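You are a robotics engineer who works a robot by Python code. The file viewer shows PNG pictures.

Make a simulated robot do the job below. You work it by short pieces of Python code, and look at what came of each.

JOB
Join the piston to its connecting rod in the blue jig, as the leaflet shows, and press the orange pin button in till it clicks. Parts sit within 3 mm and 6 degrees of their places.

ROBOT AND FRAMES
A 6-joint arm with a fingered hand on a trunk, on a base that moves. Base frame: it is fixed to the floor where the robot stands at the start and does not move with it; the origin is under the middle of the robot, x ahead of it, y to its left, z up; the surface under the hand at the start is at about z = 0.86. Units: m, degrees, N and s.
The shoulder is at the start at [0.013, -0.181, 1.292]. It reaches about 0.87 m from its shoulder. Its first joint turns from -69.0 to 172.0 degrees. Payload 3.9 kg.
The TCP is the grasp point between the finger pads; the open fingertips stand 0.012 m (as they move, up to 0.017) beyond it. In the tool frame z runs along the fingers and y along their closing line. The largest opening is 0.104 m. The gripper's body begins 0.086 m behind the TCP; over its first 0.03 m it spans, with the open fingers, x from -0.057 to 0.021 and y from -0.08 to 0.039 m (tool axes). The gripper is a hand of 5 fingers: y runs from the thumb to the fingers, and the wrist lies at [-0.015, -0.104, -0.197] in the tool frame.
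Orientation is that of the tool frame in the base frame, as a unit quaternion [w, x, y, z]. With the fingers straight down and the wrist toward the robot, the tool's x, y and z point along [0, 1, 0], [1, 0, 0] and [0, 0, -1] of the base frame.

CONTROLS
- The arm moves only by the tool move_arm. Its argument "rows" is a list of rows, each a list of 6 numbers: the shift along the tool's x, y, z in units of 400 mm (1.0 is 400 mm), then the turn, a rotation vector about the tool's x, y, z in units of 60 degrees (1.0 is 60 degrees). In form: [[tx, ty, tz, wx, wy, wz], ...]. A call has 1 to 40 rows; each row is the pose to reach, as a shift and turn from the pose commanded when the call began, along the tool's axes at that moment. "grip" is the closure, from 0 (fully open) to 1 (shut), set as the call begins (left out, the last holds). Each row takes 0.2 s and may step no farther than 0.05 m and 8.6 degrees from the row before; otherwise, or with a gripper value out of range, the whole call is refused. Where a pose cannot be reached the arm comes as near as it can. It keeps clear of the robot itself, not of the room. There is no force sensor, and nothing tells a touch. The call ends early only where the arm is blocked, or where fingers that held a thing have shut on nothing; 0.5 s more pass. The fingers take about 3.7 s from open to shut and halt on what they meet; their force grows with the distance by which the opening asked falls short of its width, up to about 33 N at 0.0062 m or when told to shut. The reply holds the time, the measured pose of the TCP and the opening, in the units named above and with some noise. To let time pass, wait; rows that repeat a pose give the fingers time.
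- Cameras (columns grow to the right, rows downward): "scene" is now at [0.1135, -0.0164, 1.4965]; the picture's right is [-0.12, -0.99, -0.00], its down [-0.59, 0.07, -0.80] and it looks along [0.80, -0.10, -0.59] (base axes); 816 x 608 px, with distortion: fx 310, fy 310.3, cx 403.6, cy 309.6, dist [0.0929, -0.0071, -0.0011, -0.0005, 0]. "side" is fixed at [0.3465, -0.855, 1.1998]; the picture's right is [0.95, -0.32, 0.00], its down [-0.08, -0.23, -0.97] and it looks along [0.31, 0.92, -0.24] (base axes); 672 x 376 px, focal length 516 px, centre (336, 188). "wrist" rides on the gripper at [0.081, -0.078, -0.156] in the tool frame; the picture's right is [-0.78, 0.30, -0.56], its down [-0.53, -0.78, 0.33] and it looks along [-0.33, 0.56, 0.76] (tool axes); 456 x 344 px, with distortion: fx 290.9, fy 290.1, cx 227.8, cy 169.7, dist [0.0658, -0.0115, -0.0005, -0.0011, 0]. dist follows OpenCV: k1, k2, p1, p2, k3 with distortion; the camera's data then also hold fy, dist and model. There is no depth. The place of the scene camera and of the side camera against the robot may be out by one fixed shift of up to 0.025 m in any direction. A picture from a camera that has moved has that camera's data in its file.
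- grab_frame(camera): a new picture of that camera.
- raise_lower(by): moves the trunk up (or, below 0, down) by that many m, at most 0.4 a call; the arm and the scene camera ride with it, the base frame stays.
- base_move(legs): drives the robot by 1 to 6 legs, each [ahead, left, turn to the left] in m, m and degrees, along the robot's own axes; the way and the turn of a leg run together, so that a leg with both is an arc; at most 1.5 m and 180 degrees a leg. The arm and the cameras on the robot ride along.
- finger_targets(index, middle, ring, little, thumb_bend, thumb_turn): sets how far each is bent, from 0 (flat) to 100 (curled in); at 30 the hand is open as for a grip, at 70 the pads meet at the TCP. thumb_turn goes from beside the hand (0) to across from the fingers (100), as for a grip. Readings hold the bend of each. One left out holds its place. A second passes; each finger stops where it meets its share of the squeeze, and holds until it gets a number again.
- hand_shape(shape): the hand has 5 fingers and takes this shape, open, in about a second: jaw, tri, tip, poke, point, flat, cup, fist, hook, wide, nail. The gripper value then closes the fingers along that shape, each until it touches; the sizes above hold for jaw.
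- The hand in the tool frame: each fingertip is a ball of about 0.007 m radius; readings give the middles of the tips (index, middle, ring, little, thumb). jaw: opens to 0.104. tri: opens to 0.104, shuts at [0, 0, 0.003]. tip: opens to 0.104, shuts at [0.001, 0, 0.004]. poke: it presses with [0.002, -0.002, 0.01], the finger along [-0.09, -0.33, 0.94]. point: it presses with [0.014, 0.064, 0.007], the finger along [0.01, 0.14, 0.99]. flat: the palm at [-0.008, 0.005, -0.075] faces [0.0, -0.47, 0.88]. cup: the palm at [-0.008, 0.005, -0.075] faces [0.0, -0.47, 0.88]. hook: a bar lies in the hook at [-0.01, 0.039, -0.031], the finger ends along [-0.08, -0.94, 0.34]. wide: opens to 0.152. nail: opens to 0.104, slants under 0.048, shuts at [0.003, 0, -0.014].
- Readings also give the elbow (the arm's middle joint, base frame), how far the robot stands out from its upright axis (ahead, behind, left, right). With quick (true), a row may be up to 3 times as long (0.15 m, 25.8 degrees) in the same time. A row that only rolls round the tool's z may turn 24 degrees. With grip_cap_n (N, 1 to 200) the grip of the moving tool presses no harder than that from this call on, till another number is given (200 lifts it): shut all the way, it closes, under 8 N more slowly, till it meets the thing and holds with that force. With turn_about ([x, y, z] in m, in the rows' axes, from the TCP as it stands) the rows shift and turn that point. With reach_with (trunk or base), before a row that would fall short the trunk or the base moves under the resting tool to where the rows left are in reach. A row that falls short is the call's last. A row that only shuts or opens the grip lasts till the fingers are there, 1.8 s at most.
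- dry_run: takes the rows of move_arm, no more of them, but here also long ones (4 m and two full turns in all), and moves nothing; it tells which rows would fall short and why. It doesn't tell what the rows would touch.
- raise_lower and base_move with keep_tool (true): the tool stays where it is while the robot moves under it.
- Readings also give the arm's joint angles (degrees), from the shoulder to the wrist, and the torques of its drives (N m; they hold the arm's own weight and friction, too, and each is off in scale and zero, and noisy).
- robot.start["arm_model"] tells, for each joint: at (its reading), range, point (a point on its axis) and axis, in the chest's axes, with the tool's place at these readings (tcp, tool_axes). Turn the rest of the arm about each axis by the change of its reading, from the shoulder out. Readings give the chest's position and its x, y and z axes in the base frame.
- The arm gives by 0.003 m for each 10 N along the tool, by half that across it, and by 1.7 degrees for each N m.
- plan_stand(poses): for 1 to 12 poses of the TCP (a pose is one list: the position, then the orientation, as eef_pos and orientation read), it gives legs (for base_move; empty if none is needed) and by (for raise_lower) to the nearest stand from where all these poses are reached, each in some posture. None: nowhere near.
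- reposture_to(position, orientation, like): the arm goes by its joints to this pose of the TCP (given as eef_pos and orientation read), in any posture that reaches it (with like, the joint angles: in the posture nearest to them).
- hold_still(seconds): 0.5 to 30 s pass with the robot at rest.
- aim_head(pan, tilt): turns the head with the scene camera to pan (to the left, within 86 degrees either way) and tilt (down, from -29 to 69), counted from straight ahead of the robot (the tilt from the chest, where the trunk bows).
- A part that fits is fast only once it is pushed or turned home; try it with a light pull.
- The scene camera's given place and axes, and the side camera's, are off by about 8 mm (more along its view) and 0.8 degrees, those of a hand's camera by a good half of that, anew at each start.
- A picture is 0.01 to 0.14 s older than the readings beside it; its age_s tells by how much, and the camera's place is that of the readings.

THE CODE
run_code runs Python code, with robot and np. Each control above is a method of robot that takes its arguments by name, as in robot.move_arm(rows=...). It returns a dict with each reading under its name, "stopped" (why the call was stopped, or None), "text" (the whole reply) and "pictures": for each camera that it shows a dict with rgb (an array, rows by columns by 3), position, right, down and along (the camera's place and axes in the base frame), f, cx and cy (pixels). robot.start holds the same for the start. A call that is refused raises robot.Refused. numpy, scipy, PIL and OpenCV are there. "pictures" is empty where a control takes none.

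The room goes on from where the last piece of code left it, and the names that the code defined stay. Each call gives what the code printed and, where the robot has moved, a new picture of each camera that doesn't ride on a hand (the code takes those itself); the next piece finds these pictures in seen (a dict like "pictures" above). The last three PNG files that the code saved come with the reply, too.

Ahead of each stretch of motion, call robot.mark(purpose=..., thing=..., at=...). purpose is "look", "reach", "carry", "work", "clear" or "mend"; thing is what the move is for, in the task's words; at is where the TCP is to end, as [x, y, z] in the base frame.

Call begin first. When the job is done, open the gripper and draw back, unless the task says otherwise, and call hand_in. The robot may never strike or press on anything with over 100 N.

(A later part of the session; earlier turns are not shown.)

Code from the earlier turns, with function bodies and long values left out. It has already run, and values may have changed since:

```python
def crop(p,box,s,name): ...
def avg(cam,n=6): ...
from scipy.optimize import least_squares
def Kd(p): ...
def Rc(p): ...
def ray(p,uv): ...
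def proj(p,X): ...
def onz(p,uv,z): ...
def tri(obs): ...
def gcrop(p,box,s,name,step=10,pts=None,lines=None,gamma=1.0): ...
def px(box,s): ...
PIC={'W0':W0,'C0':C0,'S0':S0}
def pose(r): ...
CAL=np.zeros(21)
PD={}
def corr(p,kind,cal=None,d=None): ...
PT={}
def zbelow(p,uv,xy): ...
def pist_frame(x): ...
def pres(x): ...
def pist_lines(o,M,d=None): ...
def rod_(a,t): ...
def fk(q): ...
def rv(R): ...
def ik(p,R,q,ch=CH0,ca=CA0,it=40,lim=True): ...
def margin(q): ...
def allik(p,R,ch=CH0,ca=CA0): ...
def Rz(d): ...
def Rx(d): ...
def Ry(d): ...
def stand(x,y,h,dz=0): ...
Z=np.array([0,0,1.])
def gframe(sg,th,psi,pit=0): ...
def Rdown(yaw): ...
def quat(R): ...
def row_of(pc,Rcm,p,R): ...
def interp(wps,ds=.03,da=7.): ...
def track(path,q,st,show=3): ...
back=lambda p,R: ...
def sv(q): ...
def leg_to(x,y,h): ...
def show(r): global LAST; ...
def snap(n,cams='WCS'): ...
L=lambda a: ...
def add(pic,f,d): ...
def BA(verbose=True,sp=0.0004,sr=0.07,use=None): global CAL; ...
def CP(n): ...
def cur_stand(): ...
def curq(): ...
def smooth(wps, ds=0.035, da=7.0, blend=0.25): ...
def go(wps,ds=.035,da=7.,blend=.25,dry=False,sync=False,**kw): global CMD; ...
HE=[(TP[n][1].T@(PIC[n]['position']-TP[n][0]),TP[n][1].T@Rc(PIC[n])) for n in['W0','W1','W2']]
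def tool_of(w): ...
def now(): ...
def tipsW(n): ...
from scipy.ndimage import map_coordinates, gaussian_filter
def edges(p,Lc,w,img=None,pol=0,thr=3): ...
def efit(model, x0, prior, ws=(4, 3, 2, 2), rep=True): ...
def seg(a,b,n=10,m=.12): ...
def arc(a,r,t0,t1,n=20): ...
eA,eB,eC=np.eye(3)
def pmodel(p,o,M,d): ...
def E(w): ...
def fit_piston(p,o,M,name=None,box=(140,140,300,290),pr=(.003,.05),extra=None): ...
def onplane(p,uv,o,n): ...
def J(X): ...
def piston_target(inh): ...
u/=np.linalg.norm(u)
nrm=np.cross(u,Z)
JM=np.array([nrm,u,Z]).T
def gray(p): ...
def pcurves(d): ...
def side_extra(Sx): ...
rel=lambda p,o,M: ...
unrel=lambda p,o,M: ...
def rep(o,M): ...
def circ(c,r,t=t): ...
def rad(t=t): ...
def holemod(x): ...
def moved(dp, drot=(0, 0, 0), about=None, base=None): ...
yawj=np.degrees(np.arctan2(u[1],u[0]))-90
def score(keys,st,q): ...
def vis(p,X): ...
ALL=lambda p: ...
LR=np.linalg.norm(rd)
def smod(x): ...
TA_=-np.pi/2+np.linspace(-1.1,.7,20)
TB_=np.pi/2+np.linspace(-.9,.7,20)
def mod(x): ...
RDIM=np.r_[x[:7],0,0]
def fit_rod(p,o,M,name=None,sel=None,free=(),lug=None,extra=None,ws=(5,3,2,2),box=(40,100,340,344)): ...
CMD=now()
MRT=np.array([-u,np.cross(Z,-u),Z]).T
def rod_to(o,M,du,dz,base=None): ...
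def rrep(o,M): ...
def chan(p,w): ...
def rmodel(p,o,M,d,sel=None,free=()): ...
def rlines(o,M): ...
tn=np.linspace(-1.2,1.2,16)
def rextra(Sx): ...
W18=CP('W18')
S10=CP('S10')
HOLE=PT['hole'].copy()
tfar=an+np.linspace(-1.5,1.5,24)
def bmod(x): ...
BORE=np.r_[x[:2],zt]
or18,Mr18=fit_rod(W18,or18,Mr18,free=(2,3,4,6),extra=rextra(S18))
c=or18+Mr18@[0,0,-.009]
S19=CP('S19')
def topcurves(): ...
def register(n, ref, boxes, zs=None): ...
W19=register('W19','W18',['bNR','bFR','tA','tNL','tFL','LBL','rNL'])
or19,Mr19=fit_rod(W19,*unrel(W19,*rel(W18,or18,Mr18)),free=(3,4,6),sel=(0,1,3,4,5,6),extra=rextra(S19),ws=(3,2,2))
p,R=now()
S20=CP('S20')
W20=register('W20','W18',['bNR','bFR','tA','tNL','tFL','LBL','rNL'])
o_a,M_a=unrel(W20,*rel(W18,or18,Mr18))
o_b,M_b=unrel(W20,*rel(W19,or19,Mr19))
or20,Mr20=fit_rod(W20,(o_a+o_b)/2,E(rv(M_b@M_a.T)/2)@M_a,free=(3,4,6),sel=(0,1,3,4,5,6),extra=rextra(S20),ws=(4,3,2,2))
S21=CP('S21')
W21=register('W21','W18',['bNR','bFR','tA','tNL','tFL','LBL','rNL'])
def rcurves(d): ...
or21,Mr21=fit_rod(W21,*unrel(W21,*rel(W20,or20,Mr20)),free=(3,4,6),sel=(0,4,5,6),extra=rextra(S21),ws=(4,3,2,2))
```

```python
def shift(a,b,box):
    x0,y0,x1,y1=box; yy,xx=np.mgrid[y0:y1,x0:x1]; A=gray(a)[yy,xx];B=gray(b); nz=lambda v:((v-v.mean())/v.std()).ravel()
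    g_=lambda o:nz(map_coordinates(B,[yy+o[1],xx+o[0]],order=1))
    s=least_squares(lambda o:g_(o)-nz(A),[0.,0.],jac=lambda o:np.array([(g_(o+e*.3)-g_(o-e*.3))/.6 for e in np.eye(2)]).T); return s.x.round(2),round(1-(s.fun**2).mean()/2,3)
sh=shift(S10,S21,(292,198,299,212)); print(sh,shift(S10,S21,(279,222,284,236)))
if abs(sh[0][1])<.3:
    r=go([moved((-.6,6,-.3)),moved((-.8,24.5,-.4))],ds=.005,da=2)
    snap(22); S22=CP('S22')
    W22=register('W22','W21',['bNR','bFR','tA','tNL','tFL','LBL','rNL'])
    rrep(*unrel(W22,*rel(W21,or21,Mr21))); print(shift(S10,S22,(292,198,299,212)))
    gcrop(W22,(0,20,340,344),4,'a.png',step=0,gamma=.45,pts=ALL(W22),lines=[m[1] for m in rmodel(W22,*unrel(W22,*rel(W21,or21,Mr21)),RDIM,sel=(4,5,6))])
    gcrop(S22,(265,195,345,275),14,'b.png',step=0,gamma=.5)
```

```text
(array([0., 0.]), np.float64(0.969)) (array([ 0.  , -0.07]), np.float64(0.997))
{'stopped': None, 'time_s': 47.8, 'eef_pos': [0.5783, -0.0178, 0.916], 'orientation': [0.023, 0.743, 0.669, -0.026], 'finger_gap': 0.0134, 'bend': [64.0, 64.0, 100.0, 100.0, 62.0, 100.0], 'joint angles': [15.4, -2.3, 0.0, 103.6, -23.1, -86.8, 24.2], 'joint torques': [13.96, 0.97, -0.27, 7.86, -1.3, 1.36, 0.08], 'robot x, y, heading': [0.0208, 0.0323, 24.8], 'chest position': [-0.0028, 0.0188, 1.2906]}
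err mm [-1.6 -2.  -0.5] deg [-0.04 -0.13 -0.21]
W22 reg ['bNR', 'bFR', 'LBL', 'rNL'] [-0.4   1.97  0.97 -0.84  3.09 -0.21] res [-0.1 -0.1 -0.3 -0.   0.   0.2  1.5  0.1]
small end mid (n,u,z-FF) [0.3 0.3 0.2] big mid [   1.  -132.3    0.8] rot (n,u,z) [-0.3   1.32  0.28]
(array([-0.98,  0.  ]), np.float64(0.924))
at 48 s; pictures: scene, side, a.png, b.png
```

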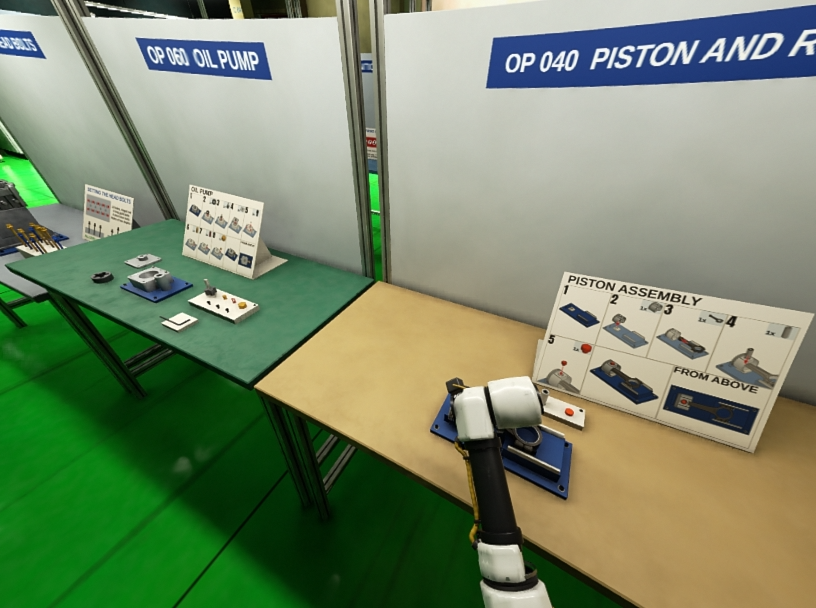

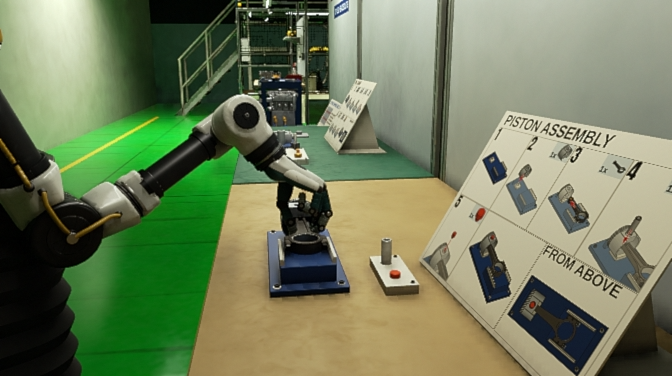

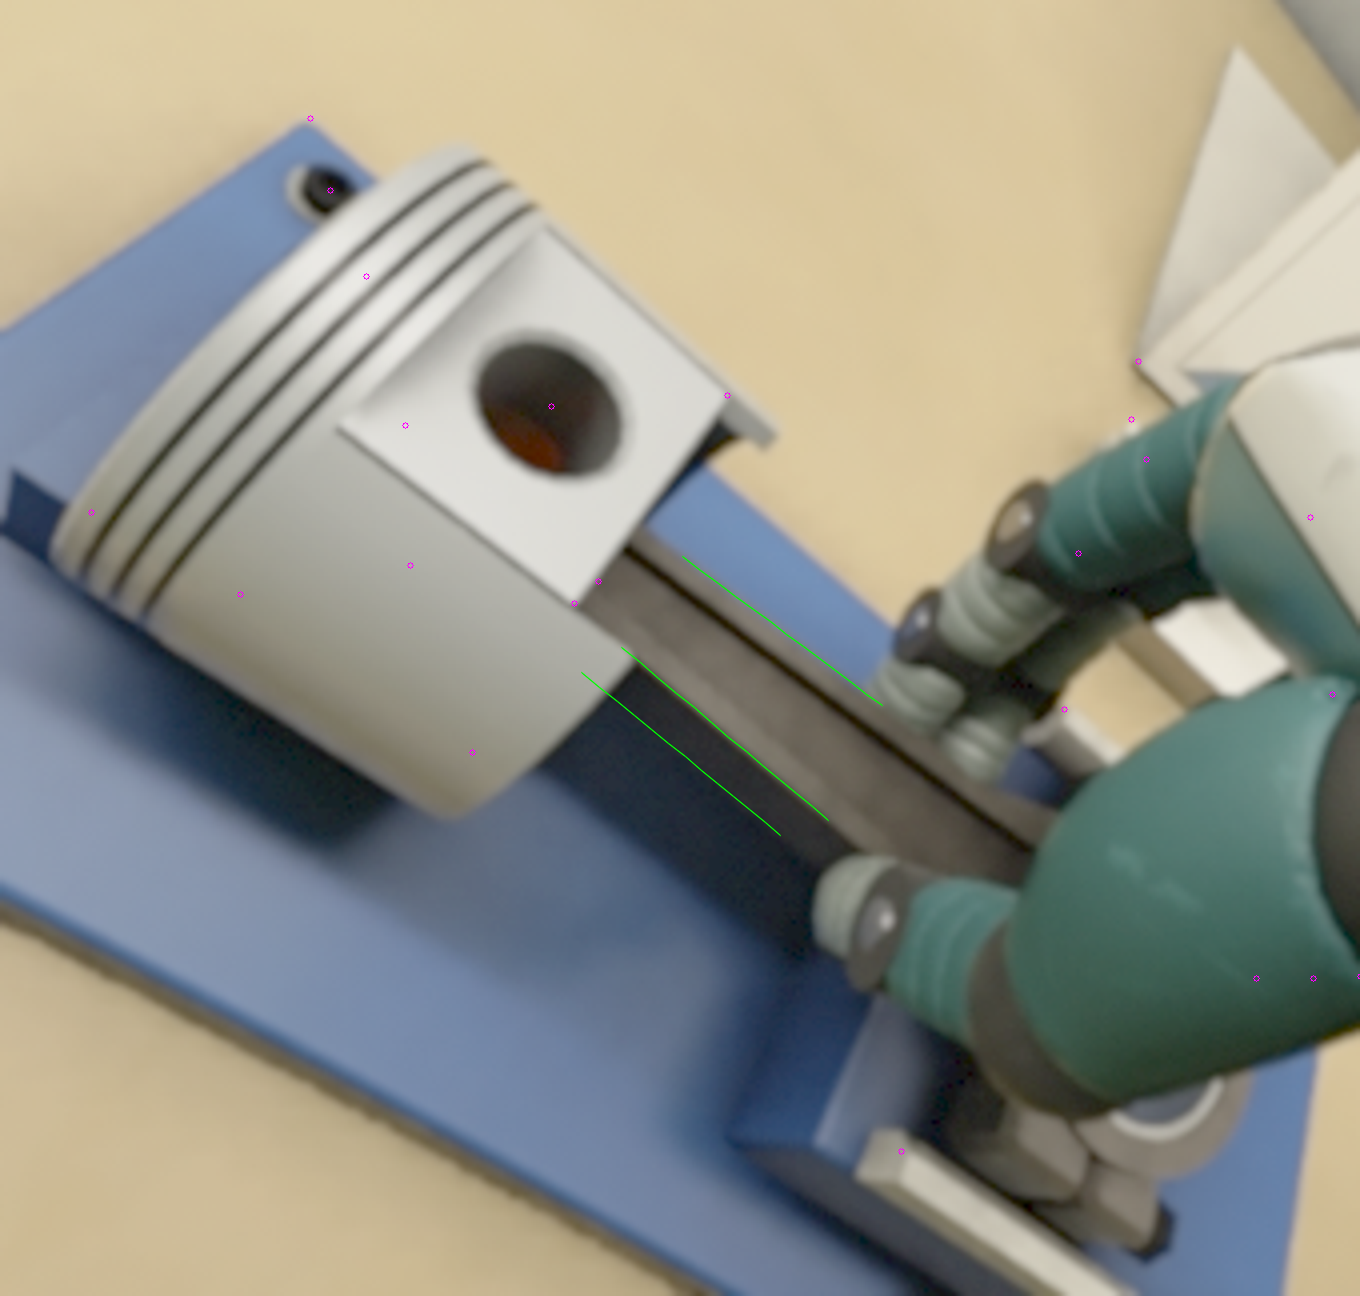

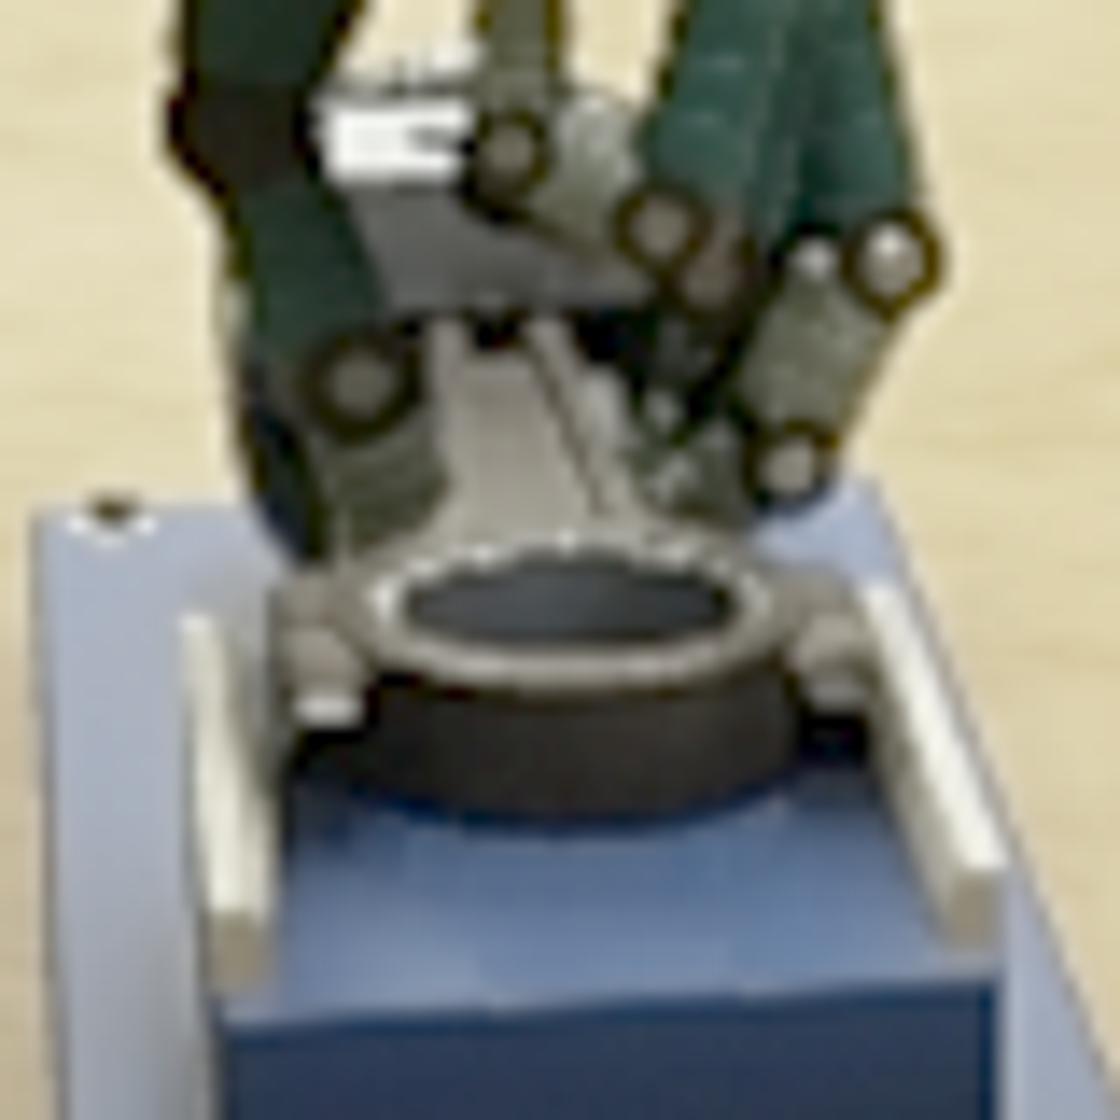

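```python
print('lug',shift(W21,W22,(268,290,296,336)),'groove',shift(W21,W22,(165,160,215,200)),'ring',shift(W21,W22,(275,293,310,310)))
def deep(n,N=25):
    ps=[robot.grab_frame(camera='wrist')['pictures']['wrist']['rgb'].astype(float) for _ in range(N)]
    q=dict(CP(n)); q['flt']=np.mean(ps,0); return q
D=deep('W22'); D['rgb']=np.clip(D['flt']*4,0,255).astype(np.uint8)
or22,Mr22=unrel(W22,*rel(W21,or21,Mr21))
gcrop(D,(108,92,168,150),16,'a.png',step=0,gamma=.7)
gcrop(D,(108,92,168,150),16,'b.png',step=0,gamma=.7,lines=[circ(BORE-Z*.0013,.0089),circ(BORE-Z*.0197,.0087,tfar),circ(or22-Z*.0013,.0087,tfar)])
gcrop(W21,(100,110,160,168),16,'c.png',step=0,gamma=.7,lines=[circ(or21-Z*.0013,.0087,tfar),circ(or21,.0129)])
print(J(BORE))
```

```text
lug (array([-0.12, -0.04]), np.float64(0.998)) groove (array([7. , 5.2]), np.float64(0.974)) ring (array([-0.06, -0.04]), np.float64(0.957))
[-0.1104  0.5694 59.7838]
at 48 s; pictures: a.png, b.png, c.png
```

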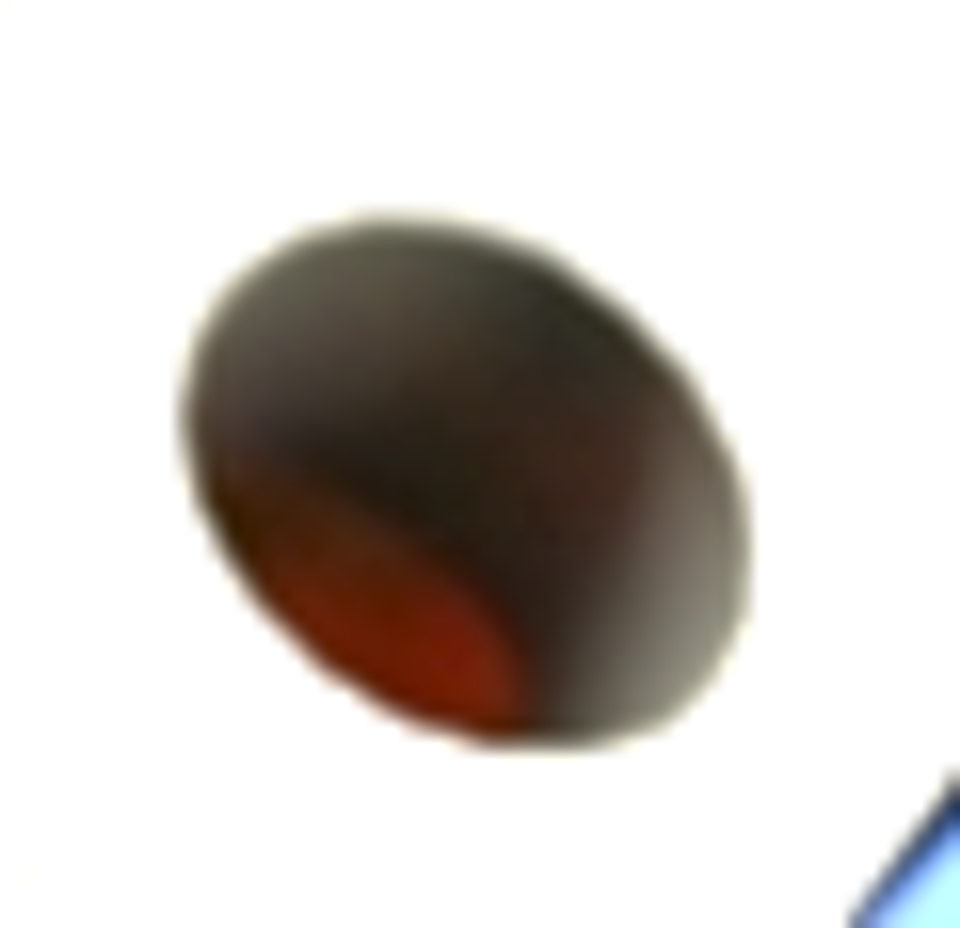

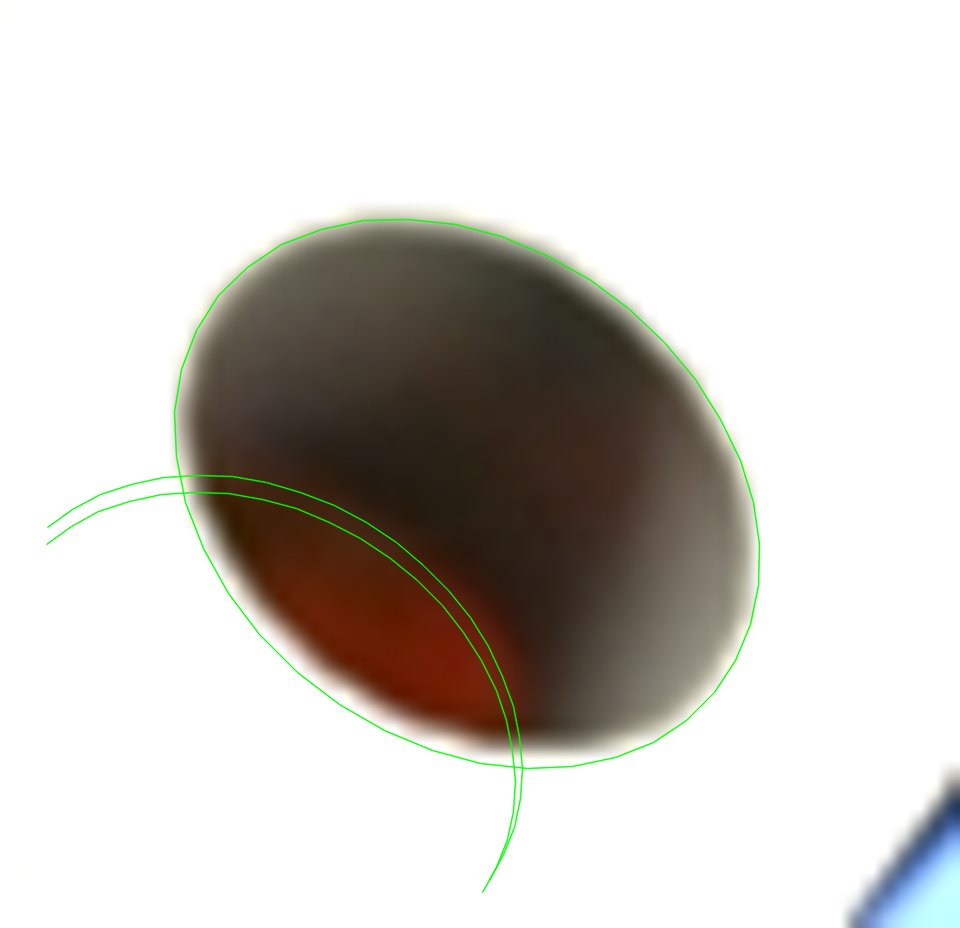

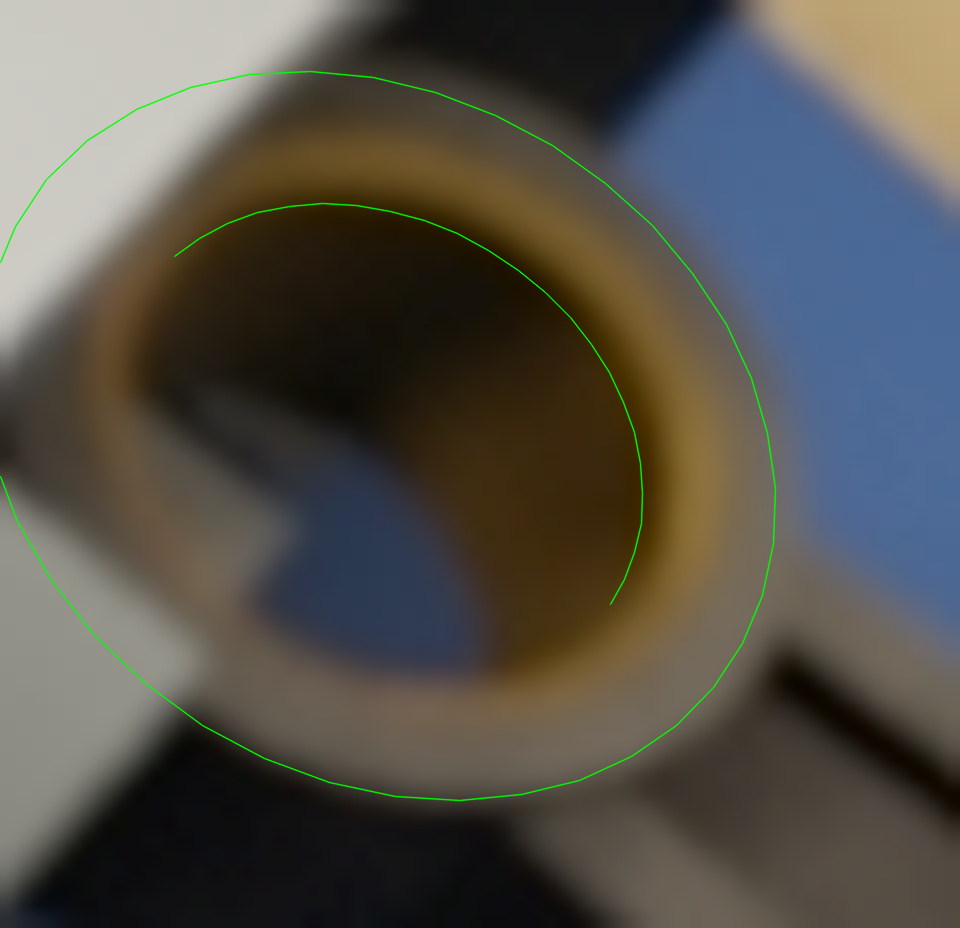

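```python
r=go([moved((-.3,.6,-.9))],ds=.005,da=2)
snap(23); W23=register('W23','W22',['bNR','bFR','jFL','plFL','LBL','rNL','stN']); S23=CP('S23')
def rextra(Sx):
    def g_(o,M):
        cb=np.array([LR,0,0]); cs=[(circ(cb,.0215),rad()),(circ(cb,.029,tn),-rad(tn)),(seg([.022,RDIM[3]+.0003,-.0025],[.06,RDIM[4]-.0004,-.0025],8),-eB),(seg([.022,-RDIM[3]-.0003,-.0025],[.06,-RDIM[4]+.0004,-.0025],8),eB)]
        return [(Sx,o+P@M.T,B@M.T,None) for P,B in cs]
    return g_
def rod_flat(Wn,Sn,o,M,name=None,more=None):
    # rod lying level in the jig: fit n, u, yaw
    def om(x): return HOLE+JM@np.array([x[0],x[1],.0388+x[3]]),E([0,0,x[2]])@MRT
    tb_=-np.pi/4+np.linspace(-.45,.45,12); cb=np.array([LR,0,0])
    def m(x):
        o,M=om(x); cs=[(seg([.028,.0091,-.0025],[.064,.0109,-.0025],14,0),eB,chan(Wn,[-.7,0,.7])),(seg([.03,-.0092,-.0025],[.066,-.011,-.0025],14,0),eB,None),(circ(cb,.0215,tb_),rad(tb_),None),(circ(cb,.029,tb_+.2),rad(tb_+.2),chan(Wn,[-.7,0,.7]))]
        if more: cs=more
        return [(Wn,o+P@M.T,B@M.T,im) for P,B,im in cs]+(rextra(Sn)(o,M) if Sn else [])
    j=J(o)*1e-3; x=efit(m,[j[0],j[1],0,0],[.003,.003,.03,.0003],ws=(4,3,2,2)); print('rod n,u mm',(x[:2]*1e3).round(2),'yaw',np.degrees(x[2]).round(2),'dz',round(x[3]*1e3,2))
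    if name:gcrop(Wn,(0,20,340,344),4,name,step=0,gamma=.5,lines=[a[1] for a in m(x) if a[0] is Wn])
    return om(x)
rod_flat(W22,S22,or22,Mr22); rod_flat(W23,S23,or22,Mr22)
print('lug',shift(W22,W23,(268,290,296,336))); rrep(*unrel(W23,*rel(W21,or21,Mr21)))
robot.mark(purpose='clear',thing='connecting rod',at=L(CMD[0]+Z*.06))
r=robot.move_arm(rows=[[0]*6],grip=.62); show(r); print(r['fingertips'])
snap(24); W24=register('W24','W22',['bNR','bFR','jFL','plFL','LBL','rNL','stN']); S24=CP('S24')
or24,Mr24=rod_flat(W24,S24,or22,Mr22,'a.png')
D=deep('W24'); D['rgb']=np.clip(D['flt']*4,0,255).astype(np.uint8); gcrop(D,(108,92,168,150),12,'b.png',step=0,gamma=.7)
gcrop(S24,(265,195,345,275),12,'c.png',step=0,gamma=.5)
```

```text
{'stopped': None, 'time_s': 48.1, 'eef_pos': [0.58, -0.0163, 0.9164], 'orientation': [0.022, 0.742, 0.669, -0.024], 'finger_gap': 0.0134, 'bend': [64.0, 64.0, 100.0, 100.0, 62.0, 100.0], 'joint angles': [15.3, -2.5, 0.0, 103.6, -23.4, -86.6, 24.2], 'joint torques': [12.79, 0.34, -0.48, 7.65, -1.17, 1.15, 0.03], 'robot x, y, heading': [0.0208, 0.0323, 24.8], 'chest position': [-0.0026, 0.0188, 1.2907]}
err mm [ 0.3 -1.1  0.8] deg [ 0.2  -0.22 -0.13]
W23 reg ['bNR', 'bFR', 'jFL', 'plFL', 'LBL', 'rNL', 'stN'] [-1.04  1.03  0.98  0.08  2.38  0.61] res [ 0.1 -0.   0.   0.  -0.3 -0.1  0.2  0.3 -0.   0.   0.1 -0.  -0.2 -0. ]
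edge res [(13, -0.08), (14, -0.01), (12, 0.45), (12, -0.28), (40, 0.6), (15, 0.28), (5, 0.91), (8, 0.21)]
sd [0.0002 0.0002 0.0024 0.0002]
rod n,u mm [ 0.2  -1.62] yaw 0.42 dz 1.28
edge res [(13, 0.02), (14, -0.1), (12, 0.42), (12, -0.31), (40, 0.51), (15, 0.21), (4, 0.92), (8, 0.45)]
sd [0.0002 0.0002 0.0024 0.0002]
rod n,u mm [-0.53 -0.55] yaw 0.56 dz 0.87
lug (array([ 0.27, -0.39]), np.float64(0.994))
small end mid (n,u,z-FF) [-0.2  1.2  0. ] big mid [   0.5 -131.4    0.4] rot (n,u,z) [-0.18  1.15  0.27]
{'stopped': None, 'time_s': 49.7, 'eef_pos': [0.5785, -0.0163, 0.9145], 'orientation': [0.022, 0.741, 0.671, -0.026], 'finger_gap': 0.0398, 'bend': [55.0, 54.0, 96.0, 97.0, 54.0, 100.0], 'joint angles': [15.2, -2.5, 0.0, 103.5, -23.3, -86.5, 24.1], 'joint torques': [12.23, 0.94, -1.06, 6.47, -0.96, 0.57, 0.05], 'robot x, y, heading': [0.0208, 0.0323, 24.8], 'chest position': [-0.0038, 0.0203, 1.2921]}
[[0.0083, 0.0267, 0.0033], [-0.0076, 0.0275, 0.0046], [-0.0252, -0.0074, -0.0572], [-0.0361, -0.0083, -0.0626], [-0.0002, -0.0278, 0.0028]]
W24 reg ['bNR', 'bFR', 'jFL', 'plFL', 'LBL', 'rNL', 'stN'] [-0.24  1.27  0.36  1.92  0.28  0.85] res [ 0.6  0.1  0.6 -0.2 -0.2 -0.1 -0.1  0.2  0.3  0.2 -0.4 -0.5 -0.3  0.2]
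edge res [(14, 0.11), (14, -0.16), (4, -1.94), (12, 0.06), (40, 0.52), (16, 0.21), (2, 0.95), (8, 0.29)]
sd [0.0002 0.0002 0.0029 0.0001]
rod n,u mm [-1.28  0.36] yaw 0.7 dz 0.31
at 50 s; pictures: scene, side, a.png, b.png, c.png
```

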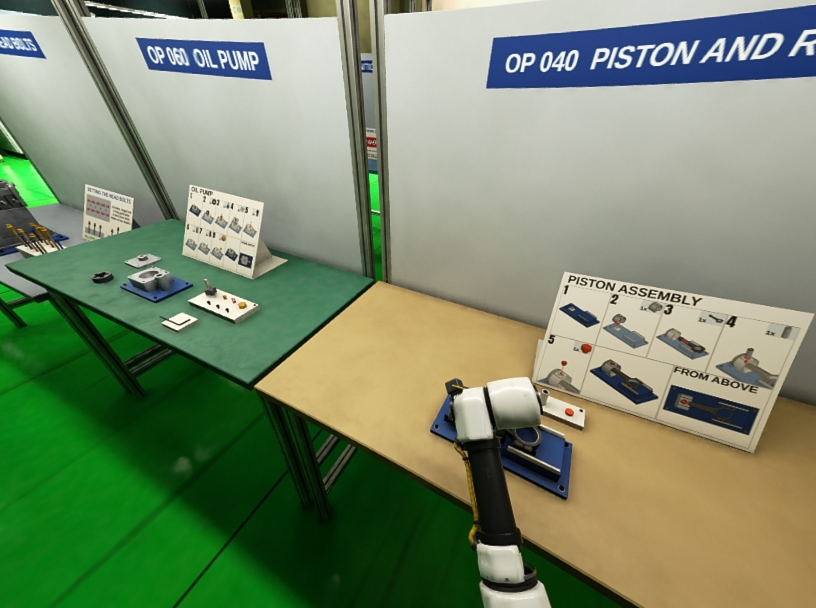

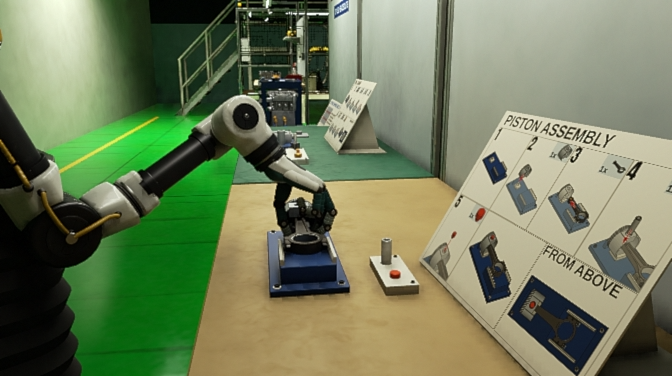

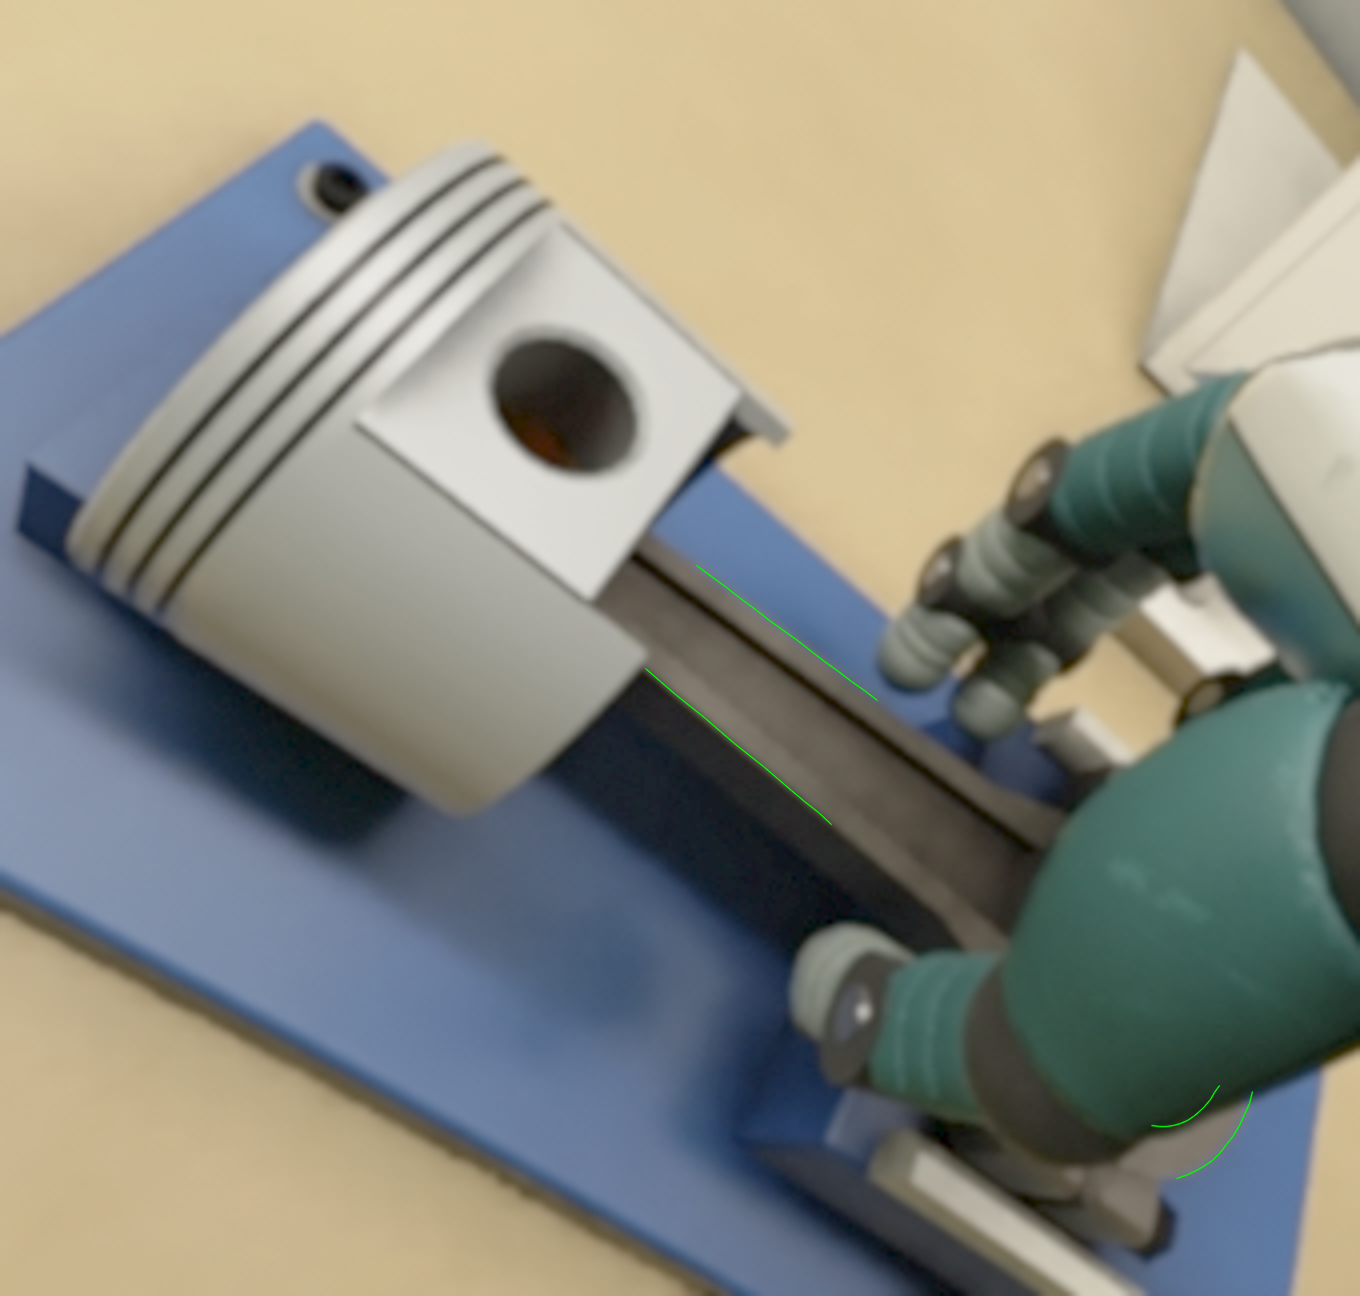

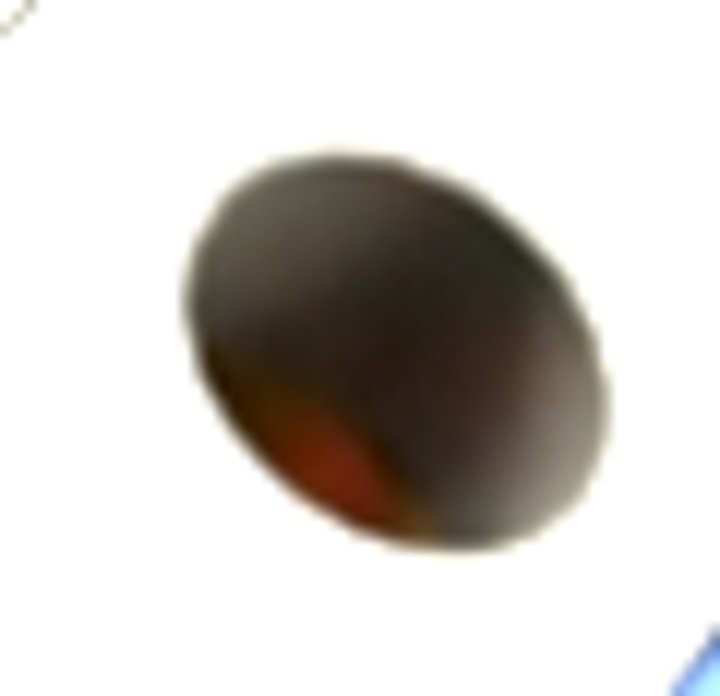

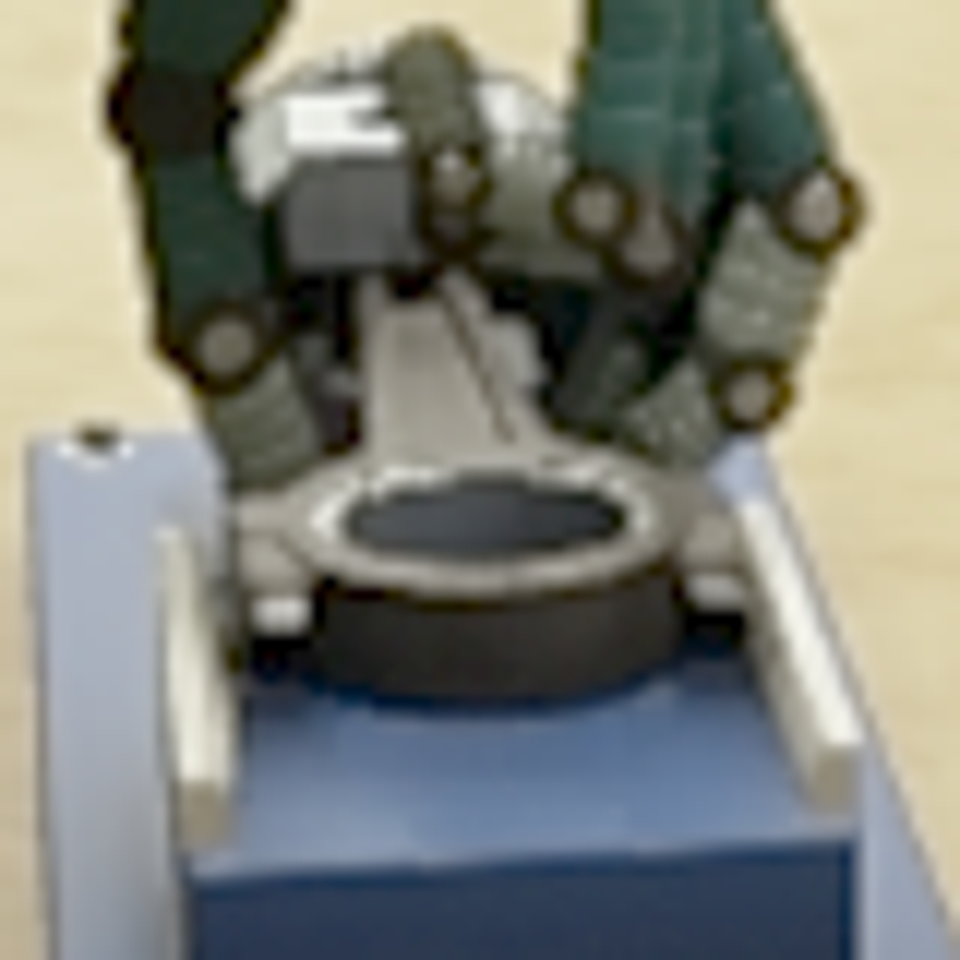

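```python
RN=Rdown(yawj); PIN=PT['pin'].copy()
p,R=tool_of(PIC['W24']); print((p+PD['W24'][:3]-CMD[0])*1e3)
def tool_cal(n):
    q=corr(PIC[n],'wrist',np.zeros(21),PD.get(n)); return tool_of(q)
print((tool_cal('W24')[0]-CMD[0])*1e3, np.mean([h[0] for h in HE],0),len(HE))
OFF=np.array([-.001,0,.0003])
wps=[(CMD[0]+Z*.045,CMD[1]),(PIN+Z*.045-nrm*.02-OFF,RN),(PIN+Z*.022-OFF,RN)]
if go(wps,dry=True,ds=.025):
    robot.mark(purpose='reach',thing='piston pin',at=L(PIN-Z*.003))
    r=go(wps,ds=.025,grip=.66)
    snap(25); p,R=now(); print((p-CMD[0])*1e3, r['fingertips'])
    W25=CP('W25'); gcrop(W25,(0,60,380,344),3.5,'a.png',step=0,gamma=.7,pts=ALL(W25))
    gcrop(CP('S25'),(265,185,425,300),8,'b.png',step=0,gamma=.6,pts=tipsW(25))
    gcrop(CP('C25'),(420,370,590,500),7,'c.png',step=0,gamma=.6)
```

```text
[-1.1146 -0.2918  0.3122]
[-1.0723  0.0543  0.1022] [ 0.0811 -0.0772 -0.1558] 17
0 [ 0.58  -0.015  0.927] [ 16.  -2. 104. -23. -88.  24.] dq 2.0  elb [ 0.21 -0.06  0.98] wr [ 0.48 -0.01  1.13]
3 [ 0.607 -0.04   0.961] [ 21.   5. 104. -16. -93.  25.] dq 4.0  elb [ 0.25 -0.09  0.99] wr [ 0.5  -0.03  1.16]
6 [ 0.659 -0.087  0.962] [ 25.  16.  96.  -5. -89.  31.] dq 3.0  elb [ 0.29 -0.14  1.01] wr [ 0.55 -0.08  1.16]
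9 [ 0.7   -0.109  0.939] [ 28.  19.  84.  -1. -81.  31.] dq 3.0  elb [ 0.31 -0.15  1.03] wr [ 0.59 -0.1   1.14]
10 every row is in reach
fingertips at the last pose, as now bent (base frame): [[0.727, -0.107, 0.936], [0.724, -0.122, 0.936], [0.687, -0.133, 0.997], [0.683, -0.143, 1.003], [0.671, -0.104, 0.937]]
{'stopped': None, 'time_s': 52.2, 'eef_pos': [0.6964, -0.1094, 0.9377], 'orientation': [0.0, 0.769, 0.639, 0.001], 'finger_gap': 0.0354, 'bend': [57.0, 56.0, 95.0, 96.0, 57.0, 100.0], 'joint angles': [27.0, 19.0, 0.0, 86.8, -1.7, -81.7, 31.6], 'joint torques': [14.51, 6.04, -0.66, 7.15, -1.04, 0.68, 0.07], 'robot x, y, heading': [0.0208, 0.0324, 24.8], 'chest position': [-0.0024, 0.0186, 1.291]}
err mm [-3.2  0.  -1.2] deg [ 0.07 -0.09  0.22]
[-3.1675  0.7167 -0.552 ] [[0.0084, 0.0255, 0.0035], [-0.0082, 0.0249, 0.0038], [-0.0256, -0.0069, -0.0555], [-0.0369, -0.008, -0.0605], [-0.0005, -0.0249, 0.0033]]
at 52 s; pictures: scene, side, a.png, b.png, c.png
```

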